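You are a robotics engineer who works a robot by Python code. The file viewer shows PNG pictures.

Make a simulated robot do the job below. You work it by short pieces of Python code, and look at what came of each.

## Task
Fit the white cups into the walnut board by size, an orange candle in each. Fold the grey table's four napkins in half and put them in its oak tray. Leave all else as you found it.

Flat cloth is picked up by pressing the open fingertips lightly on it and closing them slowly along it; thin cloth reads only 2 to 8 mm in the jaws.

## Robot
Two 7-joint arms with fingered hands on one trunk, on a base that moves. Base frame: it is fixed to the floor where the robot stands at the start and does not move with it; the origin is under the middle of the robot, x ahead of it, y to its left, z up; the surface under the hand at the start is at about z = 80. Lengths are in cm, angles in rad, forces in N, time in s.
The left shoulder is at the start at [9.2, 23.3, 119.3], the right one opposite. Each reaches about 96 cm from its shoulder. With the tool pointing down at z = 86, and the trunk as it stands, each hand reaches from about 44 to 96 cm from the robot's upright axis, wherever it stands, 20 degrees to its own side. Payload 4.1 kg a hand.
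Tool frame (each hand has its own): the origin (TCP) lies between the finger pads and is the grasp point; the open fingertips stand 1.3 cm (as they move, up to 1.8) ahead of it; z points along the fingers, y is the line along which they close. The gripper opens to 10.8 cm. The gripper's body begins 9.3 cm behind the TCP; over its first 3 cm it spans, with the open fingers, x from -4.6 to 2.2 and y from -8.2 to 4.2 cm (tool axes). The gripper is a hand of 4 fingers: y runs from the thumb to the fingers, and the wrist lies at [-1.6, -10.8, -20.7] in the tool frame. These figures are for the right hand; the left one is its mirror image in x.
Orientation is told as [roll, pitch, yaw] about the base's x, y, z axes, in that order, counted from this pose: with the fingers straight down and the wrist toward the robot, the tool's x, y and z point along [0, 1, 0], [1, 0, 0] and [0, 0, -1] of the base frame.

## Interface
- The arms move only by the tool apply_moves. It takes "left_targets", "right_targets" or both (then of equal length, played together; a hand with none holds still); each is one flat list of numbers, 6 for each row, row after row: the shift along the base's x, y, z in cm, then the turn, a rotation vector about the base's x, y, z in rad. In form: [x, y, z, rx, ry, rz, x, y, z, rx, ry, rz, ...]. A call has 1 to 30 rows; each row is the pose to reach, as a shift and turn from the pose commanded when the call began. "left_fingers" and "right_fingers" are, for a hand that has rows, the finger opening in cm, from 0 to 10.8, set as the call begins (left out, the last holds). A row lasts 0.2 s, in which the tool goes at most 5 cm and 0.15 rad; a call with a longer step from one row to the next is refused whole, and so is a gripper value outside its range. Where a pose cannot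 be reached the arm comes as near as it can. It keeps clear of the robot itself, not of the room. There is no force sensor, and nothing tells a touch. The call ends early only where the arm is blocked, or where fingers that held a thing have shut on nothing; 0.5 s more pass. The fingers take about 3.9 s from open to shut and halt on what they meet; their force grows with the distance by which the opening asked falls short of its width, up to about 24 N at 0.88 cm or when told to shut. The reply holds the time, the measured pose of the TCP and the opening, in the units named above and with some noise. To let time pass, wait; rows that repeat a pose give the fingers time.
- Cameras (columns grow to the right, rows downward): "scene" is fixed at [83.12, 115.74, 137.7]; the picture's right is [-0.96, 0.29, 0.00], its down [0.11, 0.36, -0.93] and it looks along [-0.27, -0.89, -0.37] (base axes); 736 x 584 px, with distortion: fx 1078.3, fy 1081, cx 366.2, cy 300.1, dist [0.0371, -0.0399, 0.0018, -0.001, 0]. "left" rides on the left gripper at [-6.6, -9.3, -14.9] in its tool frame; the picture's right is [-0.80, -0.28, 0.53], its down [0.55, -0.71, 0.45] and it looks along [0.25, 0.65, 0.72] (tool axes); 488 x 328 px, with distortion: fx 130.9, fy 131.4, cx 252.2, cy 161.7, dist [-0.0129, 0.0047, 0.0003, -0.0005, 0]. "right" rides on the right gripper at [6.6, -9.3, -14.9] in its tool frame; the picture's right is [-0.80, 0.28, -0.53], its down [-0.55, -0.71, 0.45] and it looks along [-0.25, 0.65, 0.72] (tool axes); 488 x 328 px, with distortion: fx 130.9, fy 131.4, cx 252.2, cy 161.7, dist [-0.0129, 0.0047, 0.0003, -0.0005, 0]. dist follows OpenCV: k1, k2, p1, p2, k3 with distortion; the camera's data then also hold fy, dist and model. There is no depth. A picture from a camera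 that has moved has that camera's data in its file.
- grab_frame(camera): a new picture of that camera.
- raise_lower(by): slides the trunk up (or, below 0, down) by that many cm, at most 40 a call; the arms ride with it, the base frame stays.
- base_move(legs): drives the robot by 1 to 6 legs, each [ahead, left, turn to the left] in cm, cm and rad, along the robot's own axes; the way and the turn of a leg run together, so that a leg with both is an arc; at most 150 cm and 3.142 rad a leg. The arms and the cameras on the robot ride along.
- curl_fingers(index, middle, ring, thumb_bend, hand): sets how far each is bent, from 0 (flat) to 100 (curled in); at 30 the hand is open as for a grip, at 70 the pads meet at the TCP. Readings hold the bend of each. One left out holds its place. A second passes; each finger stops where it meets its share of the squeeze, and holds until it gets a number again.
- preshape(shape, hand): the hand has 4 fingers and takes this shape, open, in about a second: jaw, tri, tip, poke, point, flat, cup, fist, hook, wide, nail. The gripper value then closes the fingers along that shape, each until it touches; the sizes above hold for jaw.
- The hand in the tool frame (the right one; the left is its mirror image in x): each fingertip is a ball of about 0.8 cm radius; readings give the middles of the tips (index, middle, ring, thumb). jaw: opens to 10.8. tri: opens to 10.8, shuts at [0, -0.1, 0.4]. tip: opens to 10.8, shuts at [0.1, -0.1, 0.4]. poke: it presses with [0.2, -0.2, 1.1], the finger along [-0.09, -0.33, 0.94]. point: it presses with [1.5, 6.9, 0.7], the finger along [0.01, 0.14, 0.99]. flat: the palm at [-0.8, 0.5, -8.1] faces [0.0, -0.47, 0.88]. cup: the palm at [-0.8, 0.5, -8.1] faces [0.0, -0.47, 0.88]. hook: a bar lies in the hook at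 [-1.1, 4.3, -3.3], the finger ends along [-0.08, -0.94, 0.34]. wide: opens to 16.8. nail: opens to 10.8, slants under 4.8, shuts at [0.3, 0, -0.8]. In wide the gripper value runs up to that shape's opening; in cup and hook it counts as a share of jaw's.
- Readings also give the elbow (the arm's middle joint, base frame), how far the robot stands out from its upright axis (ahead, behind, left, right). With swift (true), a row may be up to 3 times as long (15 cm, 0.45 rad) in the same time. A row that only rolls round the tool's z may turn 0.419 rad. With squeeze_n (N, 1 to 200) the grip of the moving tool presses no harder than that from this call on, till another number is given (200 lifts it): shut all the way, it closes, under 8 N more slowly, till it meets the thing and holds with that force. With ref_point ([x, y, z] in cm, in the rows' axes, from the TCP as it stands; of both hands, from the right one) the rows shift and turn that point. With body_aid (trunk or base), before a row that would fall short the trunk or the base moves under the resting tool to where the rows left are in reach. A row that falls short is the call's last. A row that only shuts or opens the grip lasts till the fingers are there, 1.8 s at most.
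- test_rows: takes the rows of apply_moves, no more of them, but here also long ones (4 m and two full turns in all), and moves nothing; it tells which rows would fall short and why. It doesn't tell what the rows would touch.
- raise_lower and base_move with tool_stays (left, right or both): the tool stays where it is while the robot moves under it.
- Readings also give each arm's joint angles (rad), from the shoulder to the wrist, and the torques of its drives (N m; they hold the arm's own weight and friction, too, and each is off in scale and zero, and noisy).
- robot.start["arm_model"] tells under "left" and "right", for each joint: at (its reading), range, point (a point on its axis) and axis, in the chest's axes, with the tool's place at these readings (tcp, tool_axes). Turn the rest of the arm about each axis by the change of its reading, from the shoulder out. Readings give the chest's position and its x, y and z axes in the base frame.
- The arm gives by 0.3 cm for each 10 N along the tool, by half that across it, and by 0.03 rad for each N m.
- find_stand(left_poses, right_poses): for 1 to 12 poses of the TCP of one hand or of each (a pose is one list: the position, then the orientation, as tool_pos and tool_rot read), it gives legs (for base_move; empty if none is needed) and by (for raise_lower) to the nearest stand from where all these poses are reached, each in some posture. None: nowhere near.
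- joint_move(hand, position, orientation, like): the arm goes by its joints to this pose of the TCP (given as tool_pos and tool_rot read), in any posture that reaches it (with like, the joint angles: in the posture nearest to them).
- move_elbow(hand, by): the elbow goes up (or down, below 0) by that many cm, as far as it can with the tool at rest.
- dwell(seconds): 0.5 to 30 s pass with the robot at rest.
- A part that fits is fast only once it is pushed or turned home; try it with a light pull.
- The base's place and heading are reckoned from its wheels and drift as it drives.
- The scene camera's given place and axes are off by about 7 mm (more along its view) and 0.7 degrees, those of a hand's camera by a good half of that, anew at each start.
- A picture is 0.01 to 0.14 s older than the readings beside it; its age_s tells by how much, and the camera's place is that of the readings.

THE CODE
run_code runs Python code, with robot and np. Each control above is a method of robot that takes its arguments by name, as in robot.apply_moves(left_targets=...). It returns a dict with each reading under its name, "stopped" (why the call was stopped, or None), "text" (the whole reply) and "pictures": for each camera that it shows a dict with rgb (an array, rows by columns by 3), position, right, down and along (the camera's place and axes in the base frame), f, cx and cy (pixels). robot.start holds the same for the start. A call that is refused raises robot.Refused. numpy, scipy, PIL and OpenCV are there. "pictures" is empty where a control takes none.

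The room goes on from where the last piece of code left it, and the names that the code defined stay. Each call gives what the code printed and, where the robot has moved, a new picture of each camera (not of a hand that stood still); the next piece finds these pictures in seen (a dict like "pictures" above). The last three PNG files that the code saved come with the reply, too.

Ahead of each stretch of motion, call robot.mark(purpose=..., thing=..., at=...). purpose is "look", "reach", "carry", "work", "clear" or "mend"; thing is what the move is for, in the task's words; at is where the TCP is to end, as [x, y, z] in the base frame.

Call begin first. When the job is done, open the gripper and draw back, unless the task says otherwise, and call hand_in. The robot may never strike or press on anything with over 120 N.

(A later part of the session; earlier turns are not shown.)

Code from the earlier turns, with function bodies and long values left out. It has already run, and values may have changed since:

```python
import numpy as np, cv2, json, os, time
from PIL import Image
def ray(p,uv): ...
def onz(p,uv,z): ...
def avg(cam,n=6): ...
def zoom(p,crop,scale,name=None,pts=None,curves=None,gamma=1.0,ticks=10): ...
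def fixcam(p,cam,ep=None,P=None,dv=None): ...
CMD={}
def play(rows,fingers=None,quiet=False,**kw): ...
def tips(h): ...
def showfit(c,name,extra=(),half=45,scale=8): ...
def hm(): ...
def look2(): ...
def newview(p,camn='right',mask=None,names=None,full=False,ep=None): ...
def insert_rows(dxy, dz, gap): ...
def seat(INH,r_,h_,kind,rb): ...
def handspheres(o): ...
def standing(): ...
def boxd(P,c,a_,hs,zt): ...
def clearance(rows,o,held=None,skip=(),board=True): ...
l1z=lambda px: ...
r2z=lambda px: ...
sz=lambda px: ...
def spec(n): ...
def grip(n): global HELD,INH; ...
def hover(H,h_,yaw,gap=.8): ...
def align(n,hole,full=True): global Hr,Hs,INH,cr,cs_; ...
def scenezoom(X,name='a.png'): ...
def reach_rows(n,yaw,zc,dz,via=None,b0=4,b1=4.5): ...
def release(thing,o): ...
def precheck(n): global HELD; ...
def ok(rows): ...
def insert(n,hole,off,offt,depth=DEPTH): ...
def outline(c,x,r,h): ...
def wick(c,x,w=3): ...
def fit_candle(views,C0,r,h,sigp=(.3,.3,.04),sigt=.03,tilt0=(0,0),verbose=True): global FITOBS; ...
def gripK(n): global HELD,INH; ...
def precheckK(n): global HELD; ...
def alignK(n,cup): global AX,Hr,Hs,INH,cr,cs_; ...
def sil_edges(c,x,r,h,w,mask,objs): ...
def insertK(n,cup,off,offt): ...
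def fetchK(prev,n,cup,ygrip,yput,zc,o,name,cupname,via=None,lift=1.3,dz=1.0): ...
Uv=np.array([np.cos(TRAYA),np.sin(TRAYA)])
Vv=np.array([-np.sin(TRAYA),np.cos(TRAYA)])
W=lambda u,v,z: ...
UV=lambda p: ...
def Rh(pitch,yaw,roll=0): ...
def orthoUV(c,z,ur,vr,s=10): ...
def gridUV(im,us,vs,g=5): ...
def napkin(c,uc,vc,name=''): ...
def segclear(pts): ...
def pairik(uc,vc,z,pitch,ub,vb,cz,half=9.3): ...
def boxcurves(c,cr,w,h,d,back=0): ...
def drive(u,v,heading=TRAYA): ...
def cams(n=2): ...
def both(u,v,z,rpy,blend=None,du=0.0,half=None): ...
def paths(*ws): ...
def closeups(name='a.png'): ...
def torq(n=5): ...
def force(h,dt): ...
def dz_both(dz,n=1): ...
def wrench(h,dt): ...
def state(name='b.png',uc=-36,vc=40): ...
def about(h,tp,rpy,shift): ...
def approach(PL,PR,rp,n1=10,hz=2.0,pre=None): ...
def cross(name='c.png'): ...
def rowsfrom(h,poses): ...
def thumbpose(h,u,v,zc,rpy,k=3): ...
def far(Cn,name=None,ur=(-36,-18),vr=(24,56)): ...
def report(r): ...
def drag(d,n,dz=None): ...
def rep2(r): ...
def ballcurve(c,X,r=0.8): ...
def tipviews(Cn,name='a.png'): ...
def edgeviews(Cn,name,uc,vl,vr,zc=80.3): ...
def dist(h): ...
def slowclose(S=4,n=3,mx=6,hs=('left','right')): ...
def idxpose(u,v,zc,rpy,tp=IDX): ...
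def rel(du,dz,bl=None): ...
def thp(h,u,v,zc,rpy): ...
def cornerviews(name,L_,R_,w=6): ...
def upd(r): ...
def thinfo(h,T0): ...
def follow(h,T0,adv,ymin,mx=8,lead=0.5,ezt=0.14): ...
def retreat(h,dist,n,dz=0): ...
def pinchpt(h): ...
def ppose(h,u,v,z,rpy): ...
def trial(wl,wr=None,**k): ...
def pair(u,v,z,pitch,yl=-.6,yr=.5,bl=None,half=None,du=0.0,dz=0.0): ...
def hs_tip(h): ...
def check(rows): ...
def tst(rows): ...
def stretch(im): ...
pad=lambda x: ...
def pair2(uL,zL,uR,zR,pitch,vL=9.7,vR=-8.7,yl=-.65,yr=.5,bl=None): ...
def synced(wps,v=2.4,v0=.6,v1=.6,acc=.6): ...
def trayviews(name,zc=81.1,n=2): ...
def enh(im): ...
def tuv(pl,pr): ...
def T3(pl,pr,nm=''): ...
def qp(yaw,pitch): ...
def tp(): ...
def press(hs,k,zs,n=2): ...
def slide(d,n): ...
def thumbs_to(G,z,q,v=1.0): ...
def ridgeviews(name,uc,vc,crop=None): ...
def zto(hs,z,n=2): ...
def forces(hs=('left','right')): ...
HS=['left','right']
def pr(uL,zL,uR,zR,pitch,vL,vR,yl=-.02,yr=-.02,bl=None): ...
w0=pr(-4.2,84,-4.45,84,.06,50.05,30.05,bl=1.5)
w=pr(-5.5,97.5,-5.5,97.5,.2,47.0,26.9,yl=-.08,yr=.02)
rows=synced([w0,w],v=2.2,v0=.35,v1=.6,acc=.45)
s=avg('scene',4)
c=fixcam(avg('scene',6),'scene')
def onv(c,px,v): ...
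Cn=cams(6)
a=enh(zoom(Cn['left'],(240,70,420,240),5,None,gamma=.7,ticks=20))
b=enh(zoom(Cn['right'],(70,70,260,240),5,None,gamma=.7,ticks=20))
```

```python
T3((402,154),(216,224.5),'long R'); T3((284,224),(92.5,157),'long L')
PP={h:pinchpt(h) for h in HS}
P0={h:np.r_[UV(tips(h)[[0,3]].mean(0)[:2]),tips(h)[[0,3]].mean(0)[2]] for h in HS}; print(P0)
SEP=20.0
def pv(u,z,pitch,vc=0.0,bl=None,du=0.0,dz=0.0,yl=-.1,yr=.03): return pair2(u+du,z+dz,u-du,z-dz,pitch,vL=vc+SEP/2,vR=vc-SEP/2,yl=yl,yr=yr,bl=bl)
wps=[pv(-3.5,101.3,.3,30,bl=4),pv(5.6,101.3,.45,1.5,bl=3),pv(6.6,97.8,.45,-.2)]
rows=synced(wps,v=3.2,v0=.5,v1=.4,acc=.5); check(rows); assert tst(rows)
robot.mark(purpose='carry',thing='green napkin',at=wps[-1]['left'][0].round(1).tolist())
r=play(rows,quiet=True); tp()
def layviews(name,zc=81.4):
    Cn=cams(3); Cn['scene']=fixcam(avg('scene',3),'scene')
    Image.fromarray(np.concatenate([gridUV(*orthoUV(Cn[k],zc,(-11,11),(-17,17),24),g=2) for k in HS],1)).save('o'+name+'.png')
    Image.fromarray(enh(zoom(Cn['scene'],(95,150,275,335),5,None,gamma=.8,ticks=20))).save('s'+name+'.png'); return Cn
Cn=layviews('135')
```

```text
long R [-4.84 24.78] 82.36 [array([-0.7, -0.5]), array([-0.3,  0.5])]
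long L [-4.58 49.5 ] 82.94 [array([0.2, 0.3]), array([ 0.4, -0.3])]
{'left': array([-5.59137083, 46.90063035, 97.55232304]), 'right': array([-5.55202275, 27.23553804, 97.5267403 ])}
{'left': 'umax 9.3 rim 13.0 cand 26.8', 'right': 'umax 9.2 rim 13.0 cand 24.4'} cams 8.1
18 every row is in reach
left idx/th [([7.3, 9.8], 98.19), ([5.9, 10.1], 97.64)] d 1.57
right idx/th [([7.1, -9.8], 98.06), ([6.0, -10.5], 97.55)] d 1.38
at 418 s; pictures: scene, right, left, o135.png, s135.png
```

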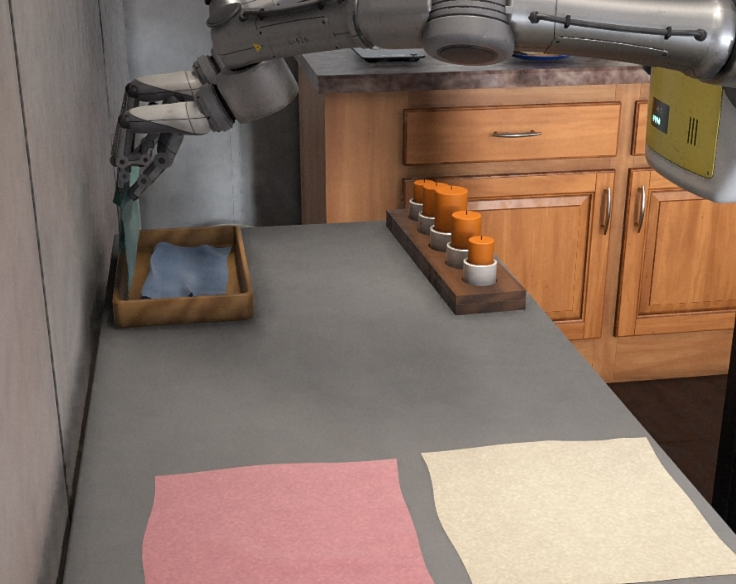

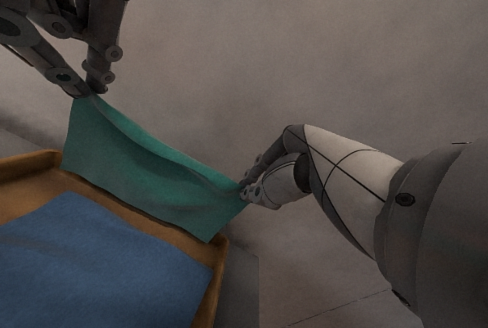

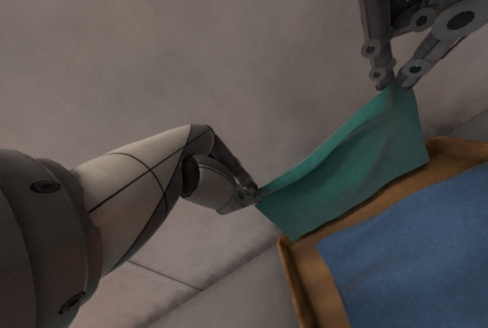

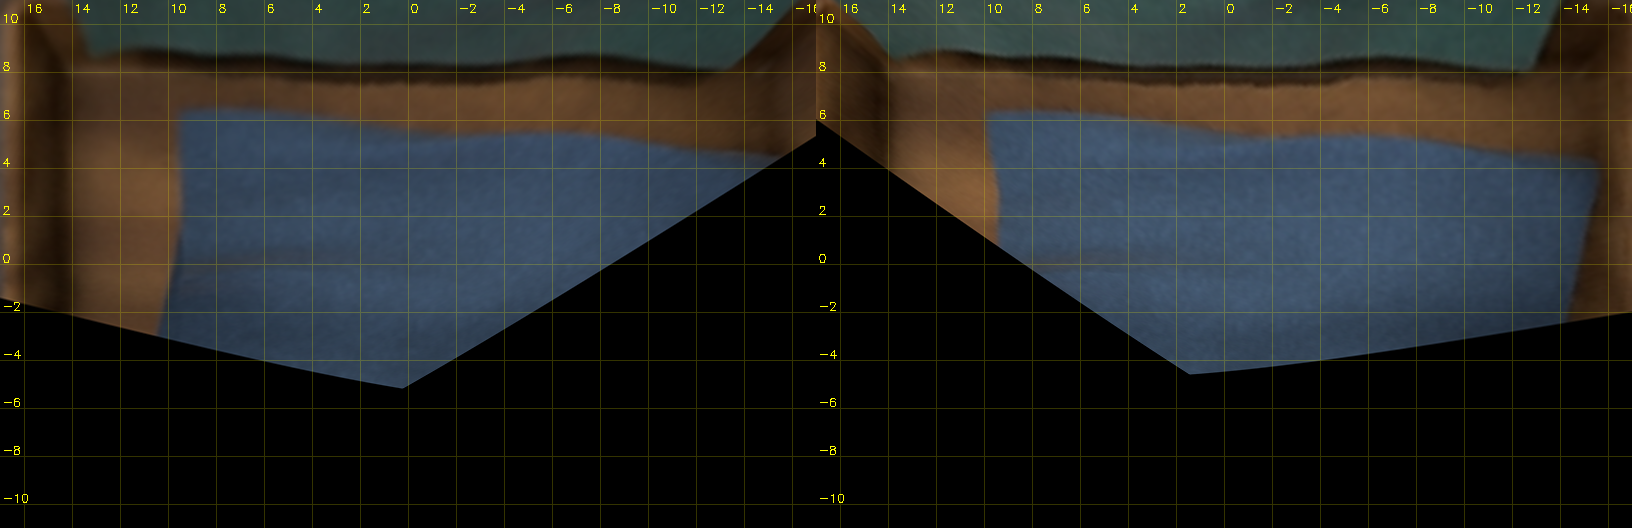

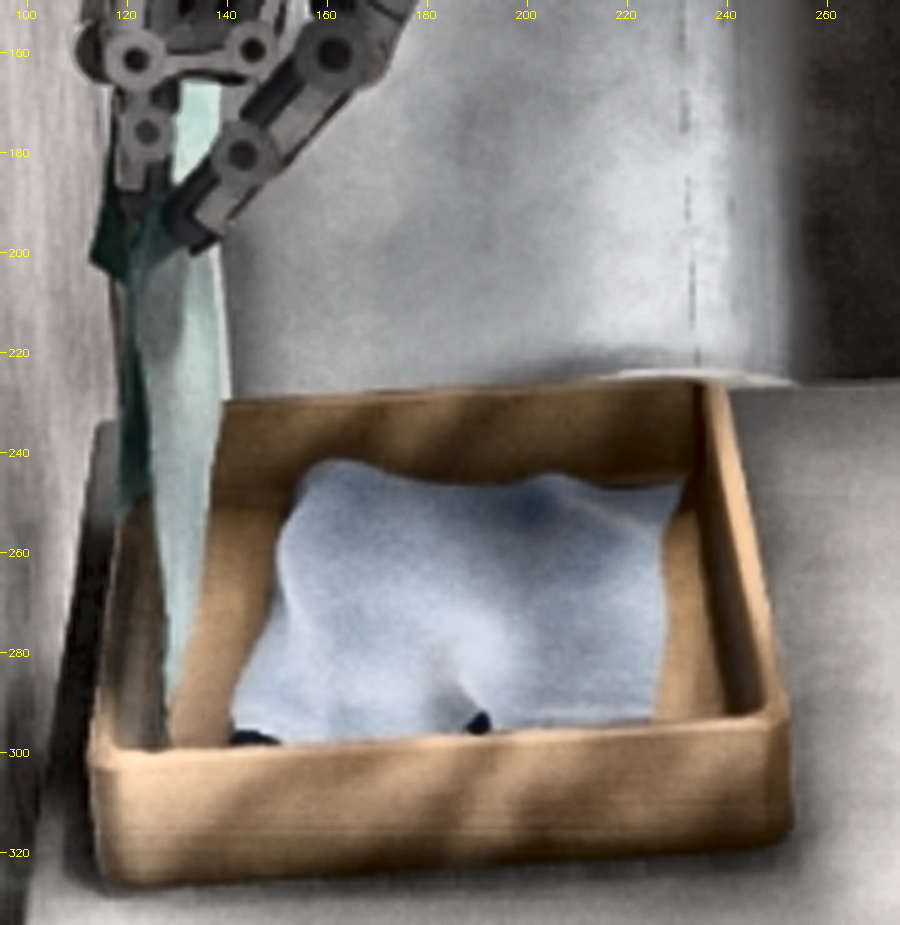

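```python
c=Cn['scene']; print('short L',onv(c,(118,254),12.3),'short R',onv(c,(113,201.5),-12.5))
PP={h:pinchpt(h) for h in HS}
wps=[pv(6.0,96.0,.45,-.2,bl=1),pv(3.3,93.2,.45,-.2,bl=1.5),pv(2.9,90.8,.45,-.2)]
rows=synced(wps,v=1.1,v0=.5,v1=.4,acc=.5); check(rows); assert tst(rows)
robot.mark(purpose='work',thing='green napkin',at=wps[-1]['left'][0].round(1).tolist())
r=play(rows,quiet=True); tp()
Cn=layviews('136')
```

```text
short L [ 8.32 12.3  89.62] short R [ 10.12 -12.5   89.85]
{'left': 'umax 9.1 rim 7.3 cand 19.8', 'right': 'umax 9.0 rim 7.0 cand 19.5'} cams 8.6
9 every row is in reach
left idx/th [([3.6, 9.7], 91.07), ([2.3, 10.0], 90.56)] d 1.40
right idx/th [([3.4, -9.9], 91.03), ([2.3, -10.6], 90.53)] d 1.38
at 420 s; pictures: scene, right, left, o136.png, s136.png
```

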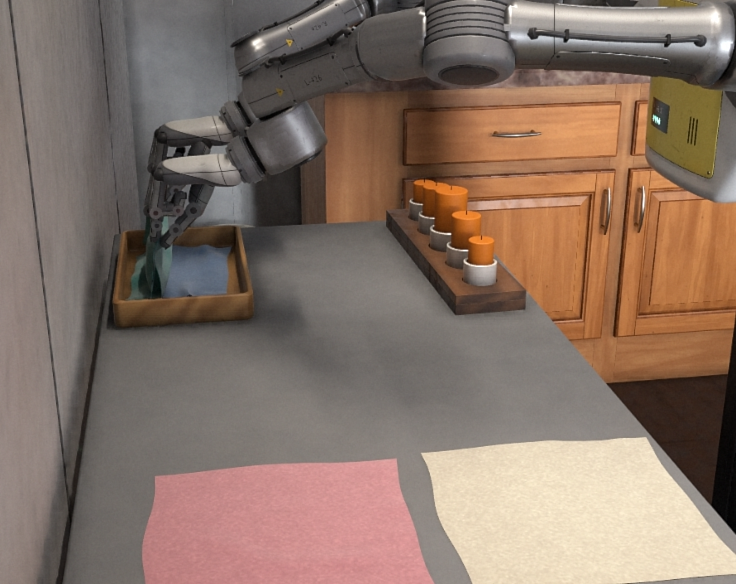

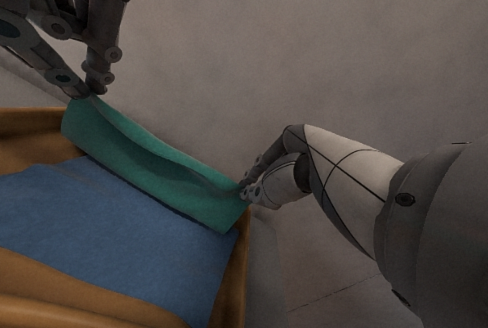

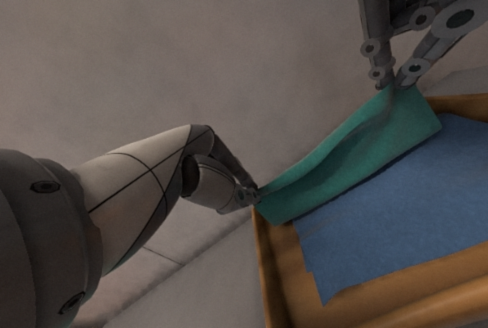

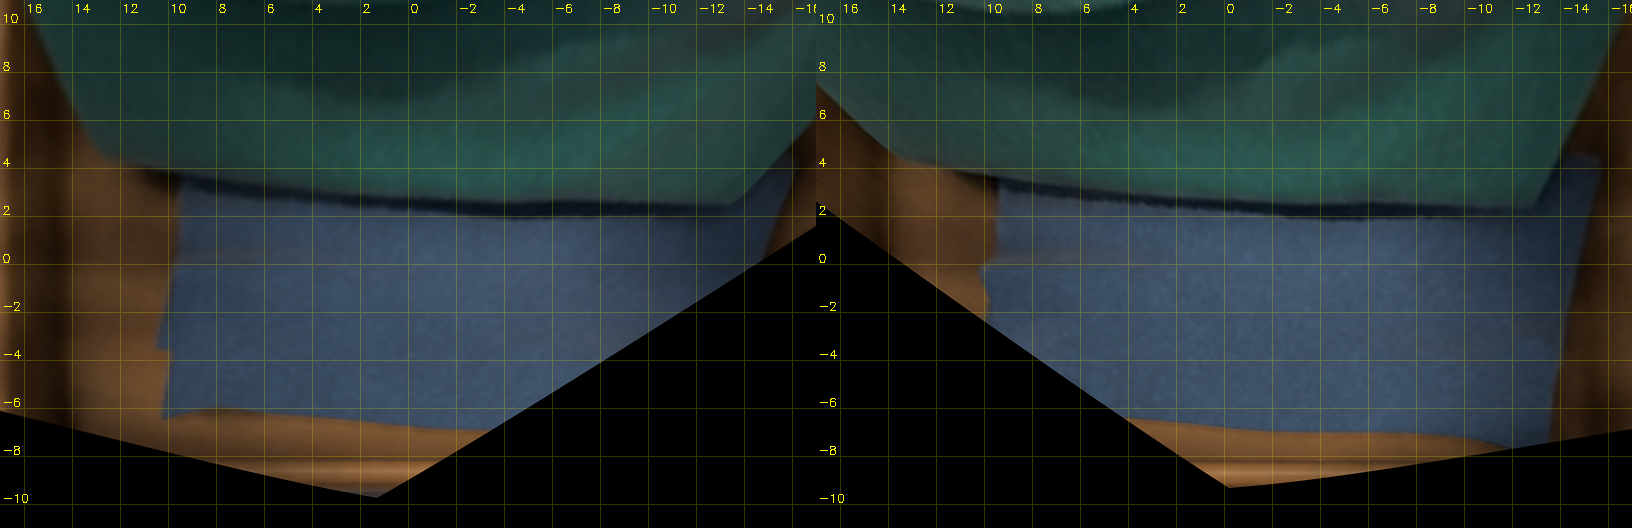

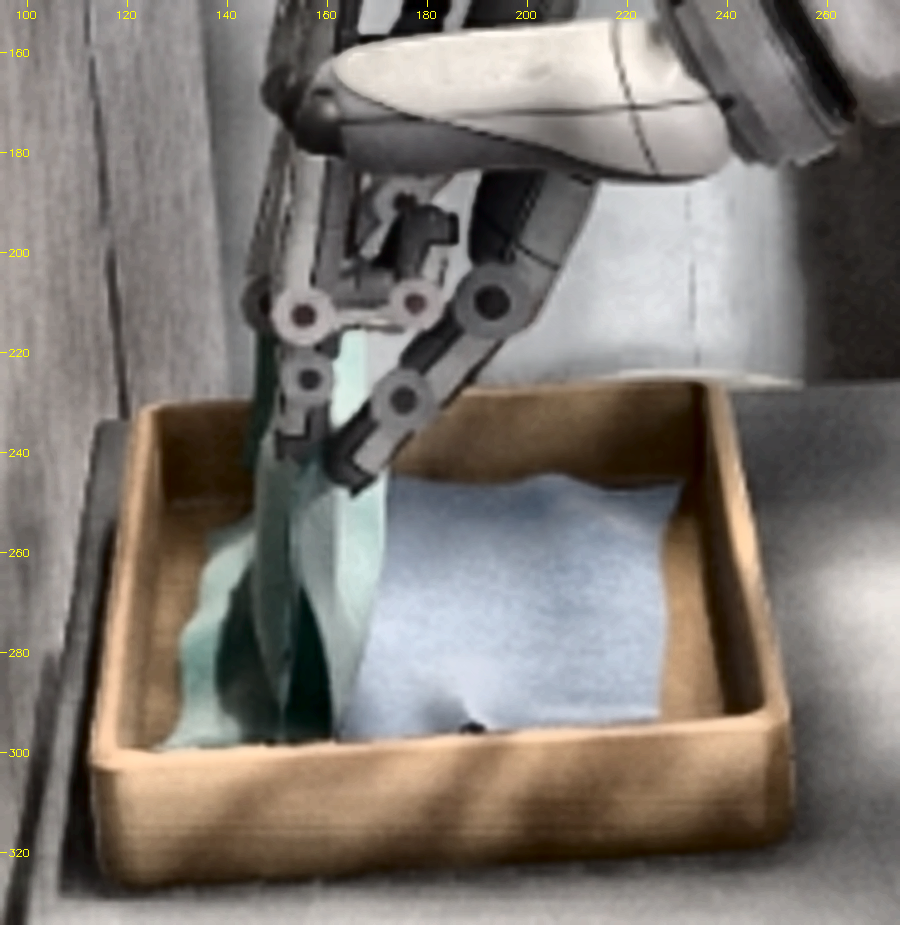

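```python
c=fixcam(avg('scene',10),'scene')
print('short L',onv(c,(150,298),12.3),'short R',onv(c,(144,243.5),-12.5))
for px in [(127,299),(131,290),(130.5,277),(134.5,264),(136,256.5)]:
    X=np.ravel(onz(c,np.array(px,float),81.15)); print(px,UV(X[:2]).round(1))
Image.fromarray(enh(zoom(c,(112,222,182,306),12,None,gamma=.8,ticks=10))).save('s137.png')
```

```text
short L [ 4.53 12.3  82.95] short R [  5.89 -12.5   82.7 ]
(127, 299) [8.  7.5]
(131, 290) [7.5 4. ]
(130.5, 277) [ 7.8 -1.5]
(134.5, 264) [ 7.3 -7.3]
(136, 256.5) [  7.2 -10.8]
at 420 s; pictures: s137.png
```

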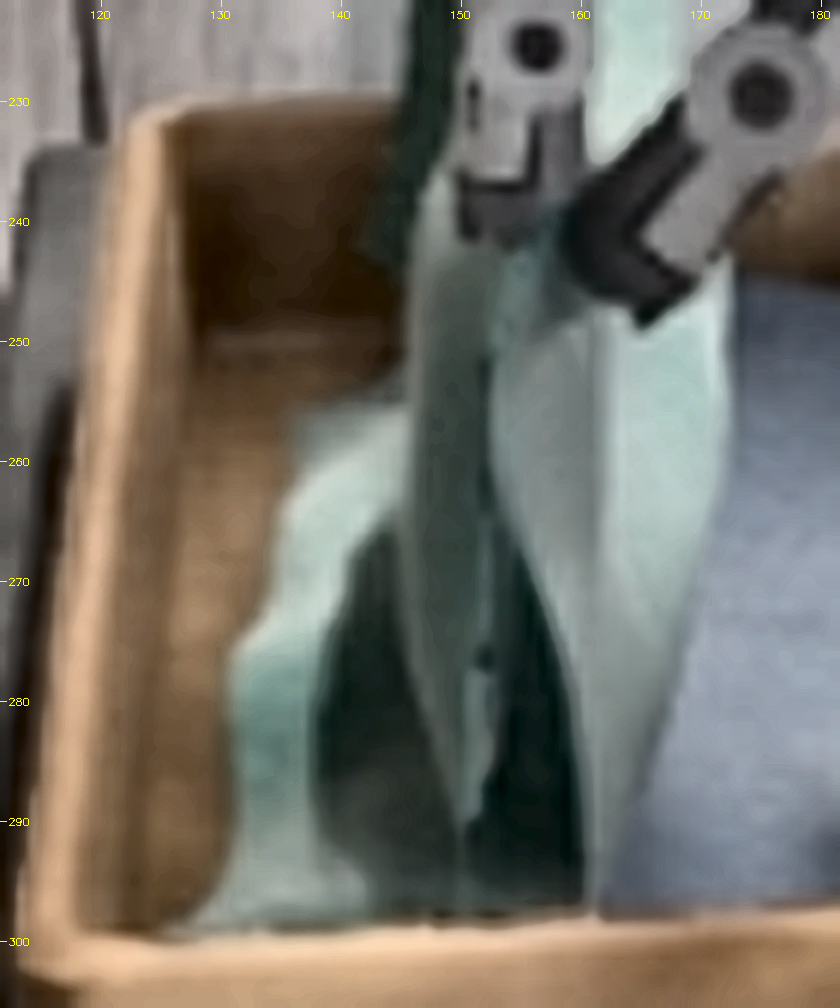

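```python
PP={h:pinchpt(h) for h in HS}
def pw(L,R,pitch,bl=None,vc=-.2,yl=-.1,yr=.03): return pair2(L[0],L[1],R[0],R[1],pitch,vL=vc+SEP/2,vR=vc-SEP/2,yl=yl,yr=yr,bl=bl)
wps=[pw((4.4,91.2),(3.3,91.0),.45,.5),pw((4.0,89.7),(2.9,89.5),.45,1),pw((0.9,88.1),(0.3,87.9),.38,2),pw((-1.2,85.6),(-1.6,85.5),.28,1.5),pw((-1.9,83.4),(-2.3,83.4),.2)]
rows=synced(wps,v=1.1,v0=.5,v1=.4,acc=.5); check(rows); assert tst(rows)
robot.mark(purpose='work',thing='green napkin',at=wps[-1]['left'][0].round(1).tolist())
r=play(rows,quiet=True); tp()
Cn=layviews('138',82.0)
```

```text
{'left': 'umax 6.9 rim 2.8 cand 17.5', 'right': 'umax 5.7 rim 2.5 cand 16.9'} cams 8.6
12 every row is in reach
left idx/th [([-1.4, 9.7], 83.5), ([-2.6, 10.0], 83.33)] d 1.31
right idx/th [([-1.8, -9.8], 83.54), ([-3.0, -10.5], 83.31)] d 1.38
at 423 s; pictures: scene, right, left, o138.png, s138.png
```

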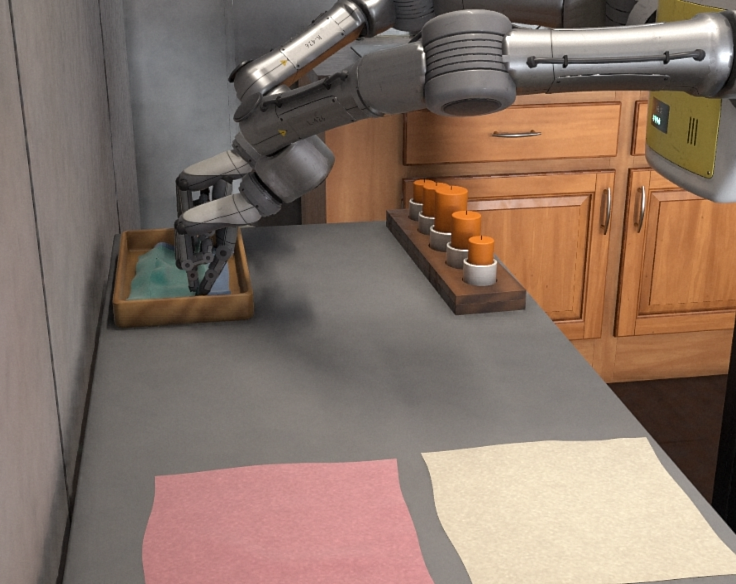

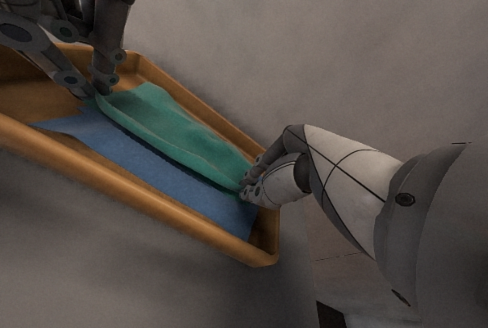

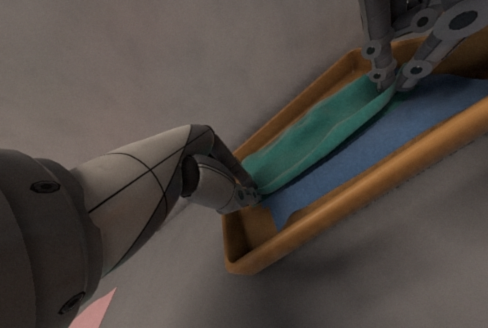

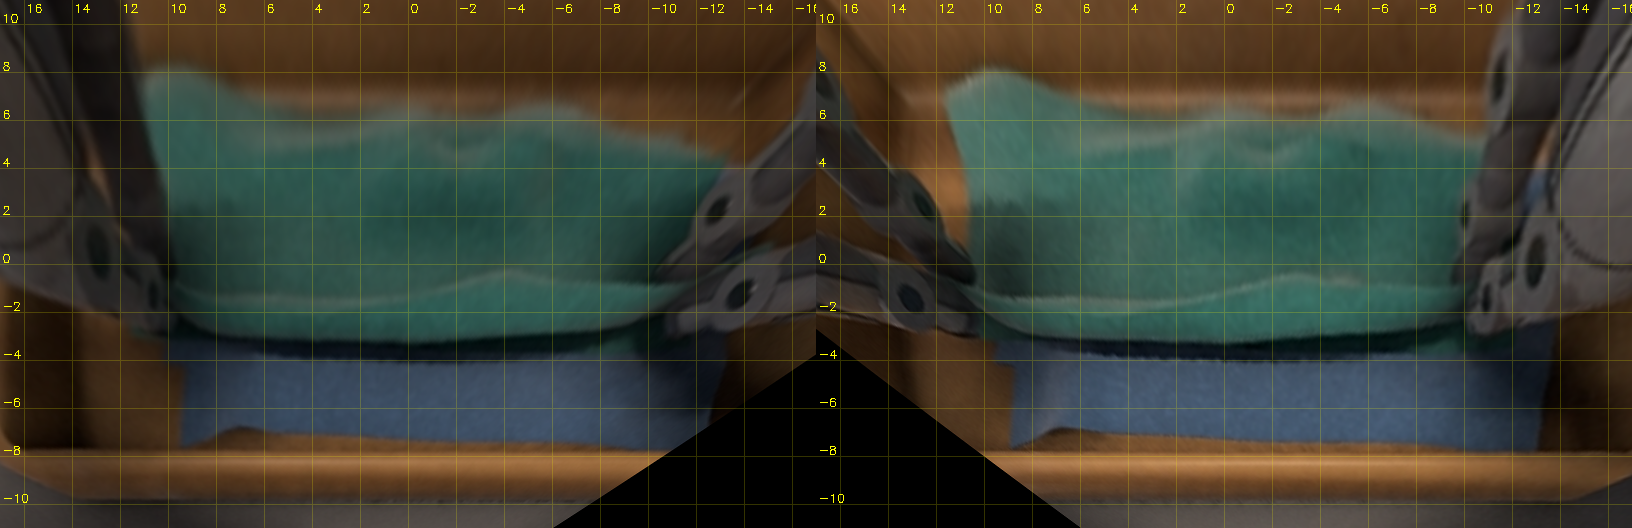

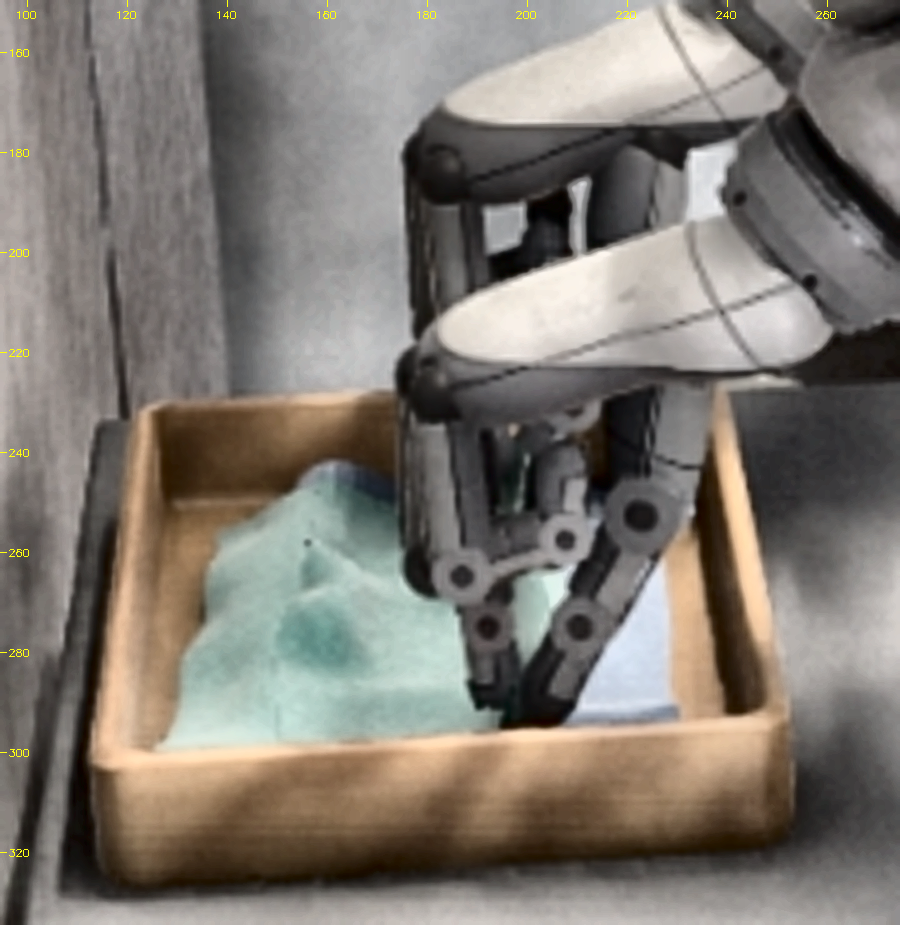

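```python
c=fixcam(avg('scene',12),'scene')
Image.fromarray(enh(zoom(c,(118,228,238,306),12,None,gamma=1.0,ticks=10))).save('s139.png')
Cn=cams(8)
Image.fromarray(np.concatenate([enh(zoom(Cn['left'],(230,55,430,235),4,None,gamma=.7,ticks=20)),enh(zoom(Cn['right'],(20,60,270,240),4,None,gamma=.7,ticks=20))],1)).save('z139.png')
```

```text
at 423 s; pictures: s139.png, z139.png
```

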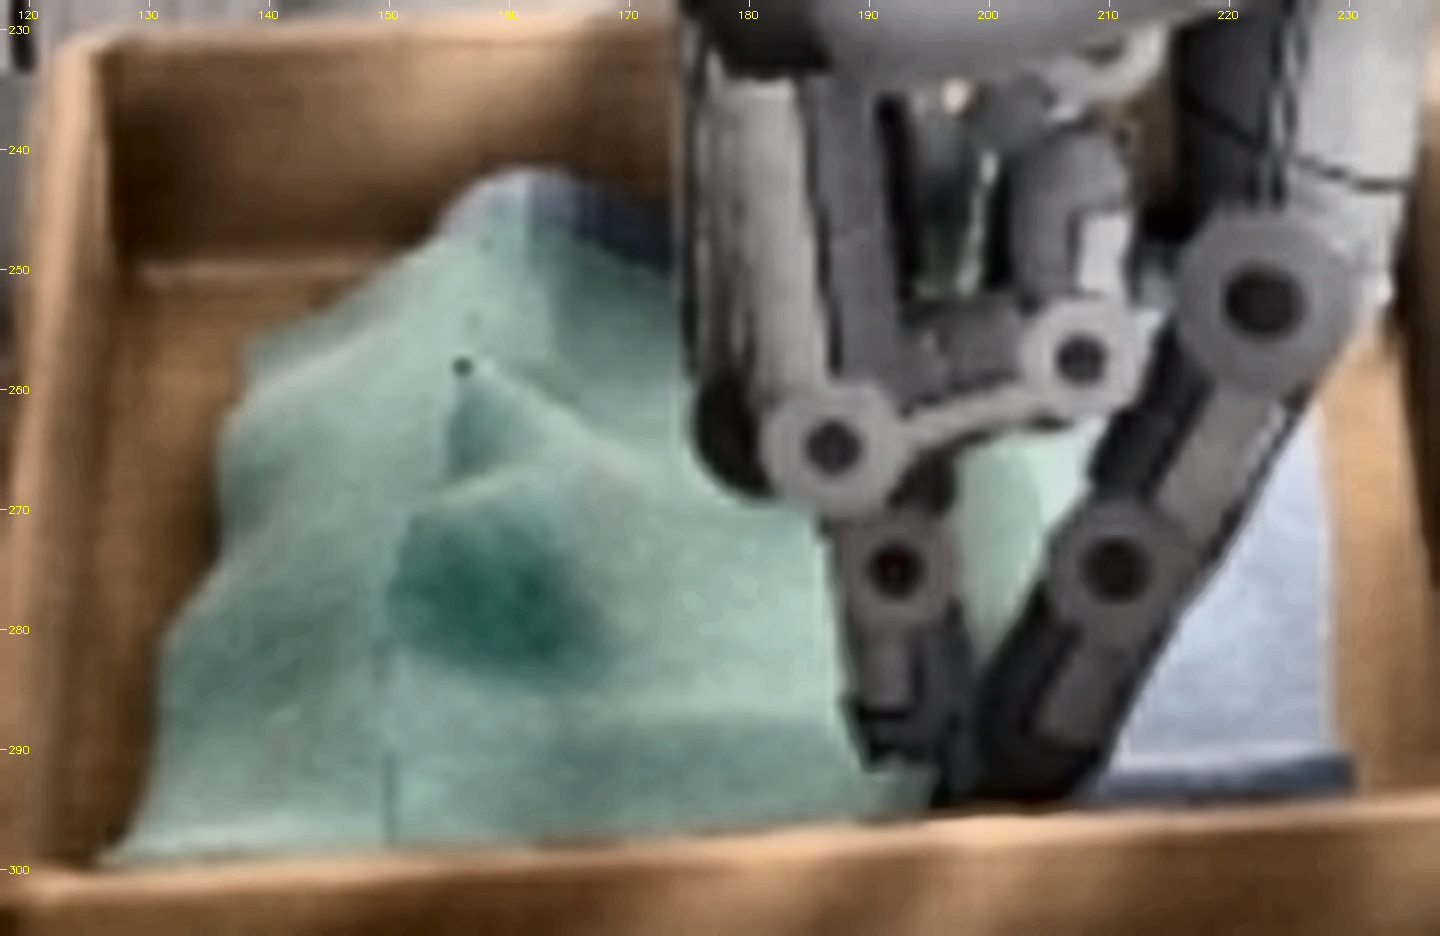

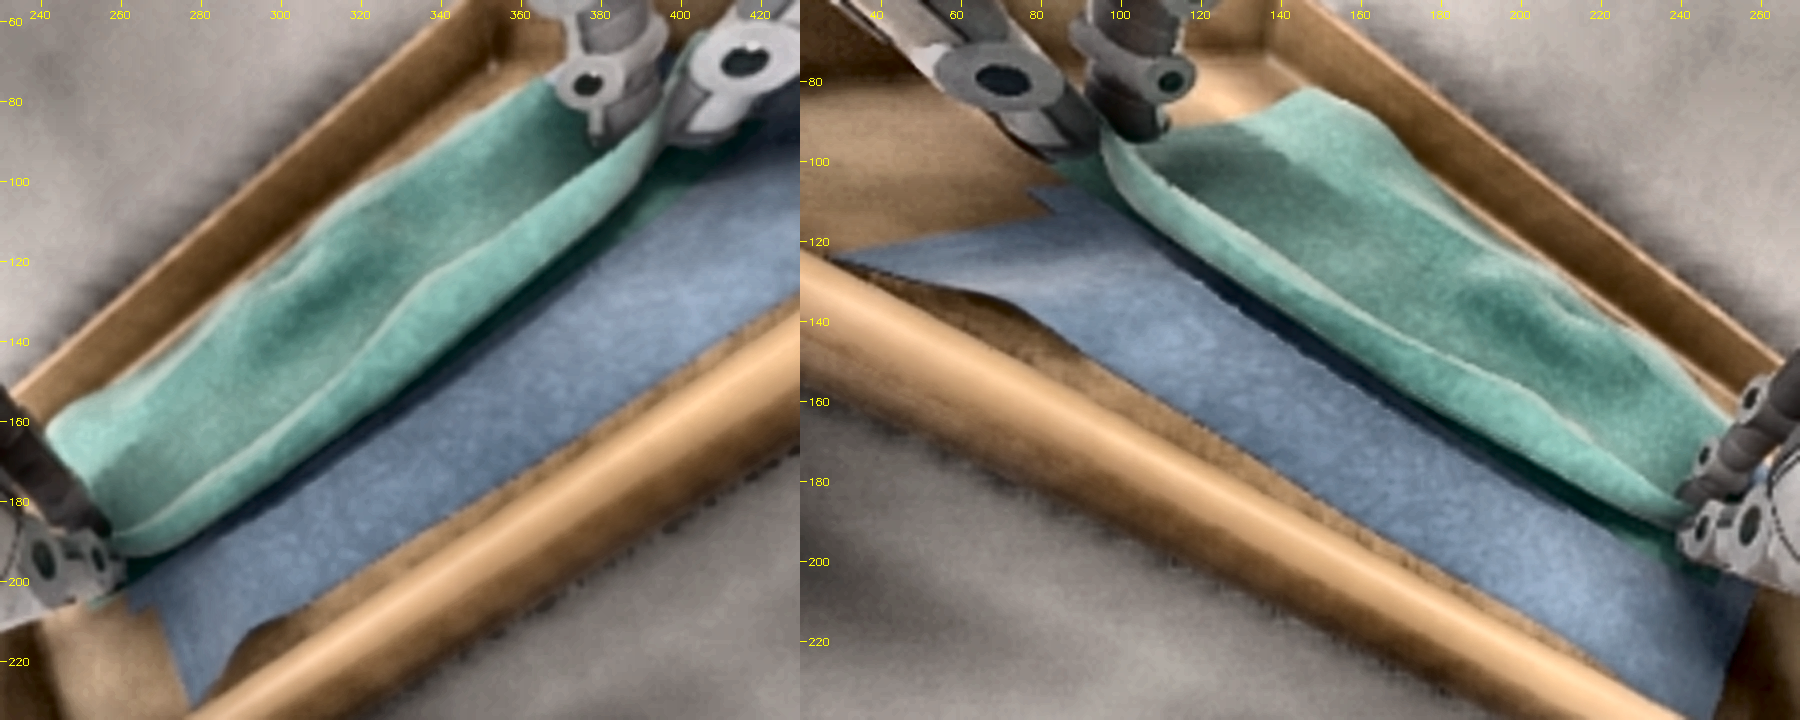

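```python
wps=[pw((0.1,83.15),(-0.3,83.15),.3)]
rows=synced(wps,v=.45,v0=.3,v1=.3,acc=.3); check(rows); assert tst(rows)
robot.mark(purpose='work',thing='green napkin',at=wps[-1]['left'][0].round(1).tolist())
r=play(rows,quiet=True); tp()
def closer(name):
    c=fixcam(avg('scene',8),'scene')
    Image.fromarray(enh(zoom(c,(118,228,248,306),10,None,gamma=1.0,ticks=10))).save('s'+name+'.png')
    Cn=cams(5)
    Image.fromarray(np.concatenate([gridUV(*(lambda t:(enh(t[0]),t[1],t[2]))(orthoUV(Cn[k],82.0,(-10,10),(-16,16),28)),g=2) for k in HS],1)).save('o'+name+'.png')
    Cn['scene']=c; return Cn
Cn=closer('140')
```

```text
{'left': 'umax 3.5 rim 2.9 cand 17.2', 'right': 'umax 3.0 rim 2.6 cand 16.7'} cams 8.6
8 every row is in reach
left idx/th [([0.7, 9.7], 83.31), ([-0.6, 10.0], 83.02)] d 1.31
right idx/th [([0.2, -9.8], 83.28), ([-0.9, -10.5], 82.94)] d 1.38
at 425 s; pictures: scene, right, left, s140.png, o140.png
```

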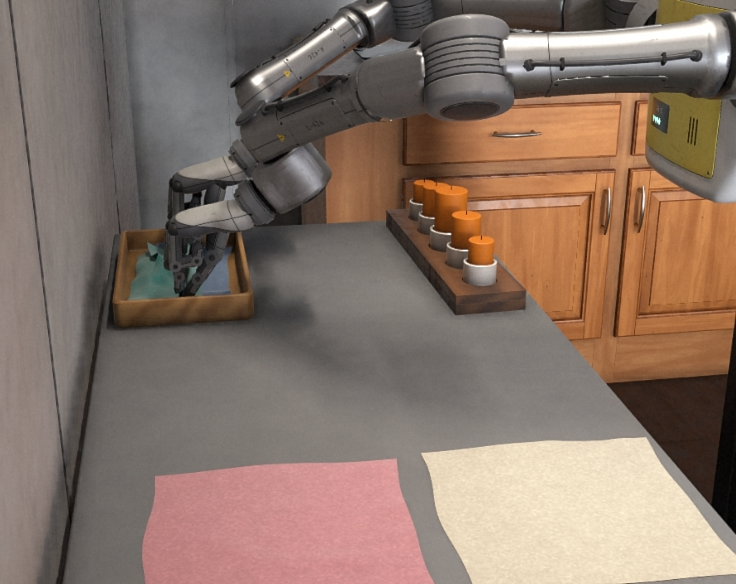

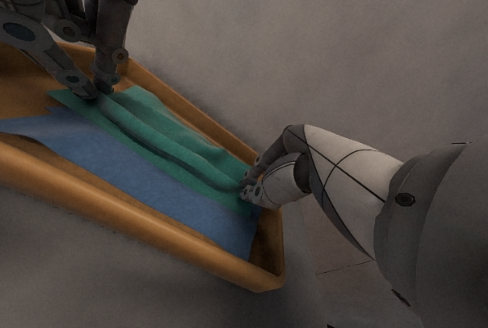

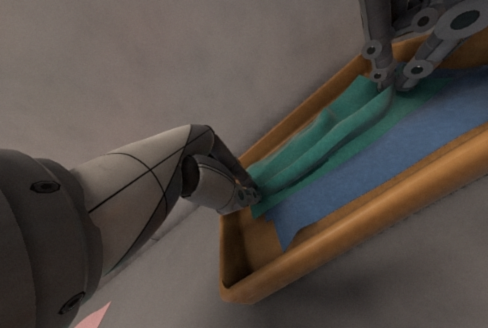

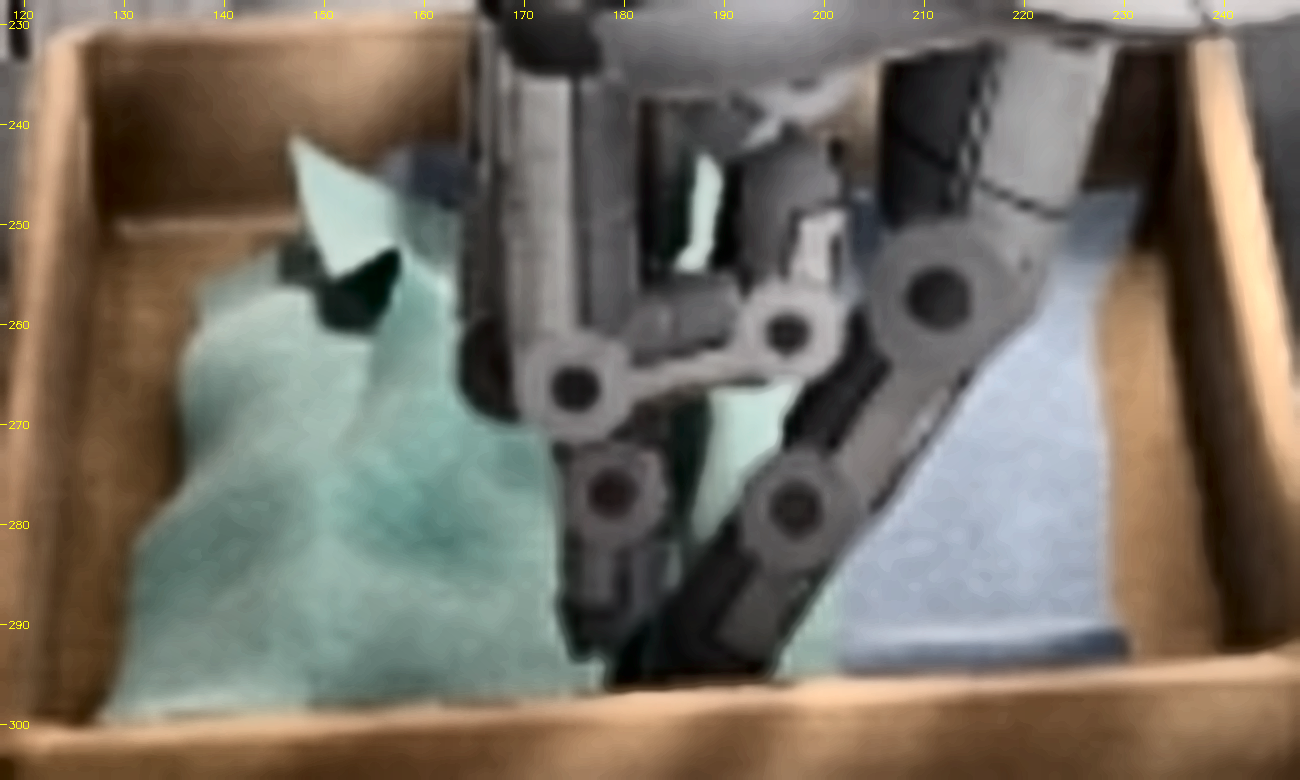

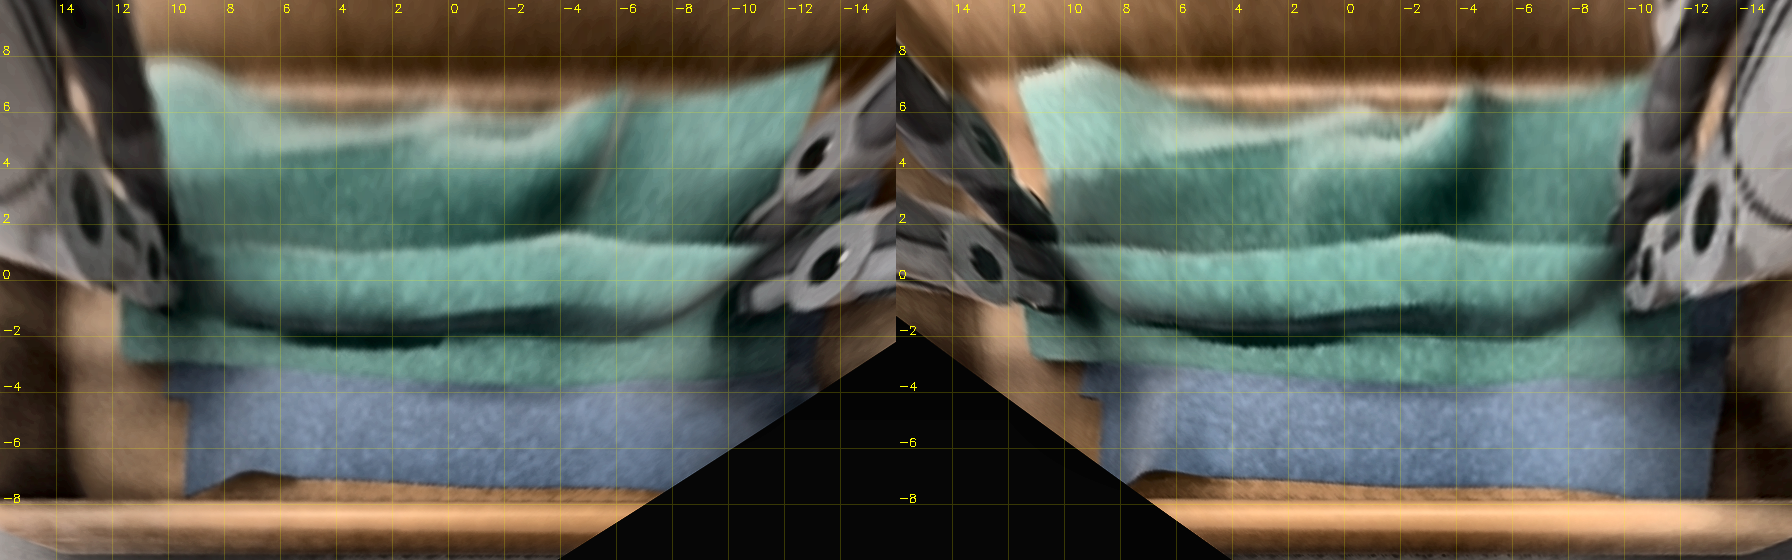

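```python
robot.mark(purpose='clear',thing='green napkin',at=(CMD['left'][0]+[0,0,9]).round(1).tolist())
f=np.linspace(1/5,1,5)[:,None]
rows={h:f*np.r_[Uv*0.9,0.0,0,0,0] for h in HS}
r=play(rows,{'left':2.2,'right':2.2},quiet=True,squeeze_n=200); tp()
PP={h:np.array([0,-.1,.4]) for h in HS}
wps=[pw((1.3,86.0),(0.9,86.0),.25,1.5),pw((-2.0,91.5),(-2.0,91.5),.12,vc=1.5)]
rows=synced(wps,v=2.2,v0=.6,v1=.7); check(rows); assert tst(rows)
r=play(rows,quiet=True); tp()
Cn=closer('141')
```

```text
left idx/th [([3.1, 9.8], 83.76), ([-0.7, 10.3], 82.73)] d 3.88
right idx/th [([2.6, -10.6], 83.78), ([-1.2, -10.8], 82.82)] d 3.93
{'left': 'umax 4.7 rim 3.8 cand 18.6', 'right': 'umax 4.2 rim 3.3 cand 18.1'} cams 8.0
7 every row is in reach
left idx/th [([-0.1, 11.3], 91.76), ([-3.9, 11.8], 91.4)] d 3.88
right idx/th [([-0.1, -8.4], 91.75), ([-4.0, -8.6], 91.48)] d 3.93
at 429 s; pictures: scene, right, left, s141.png, o141.png
```

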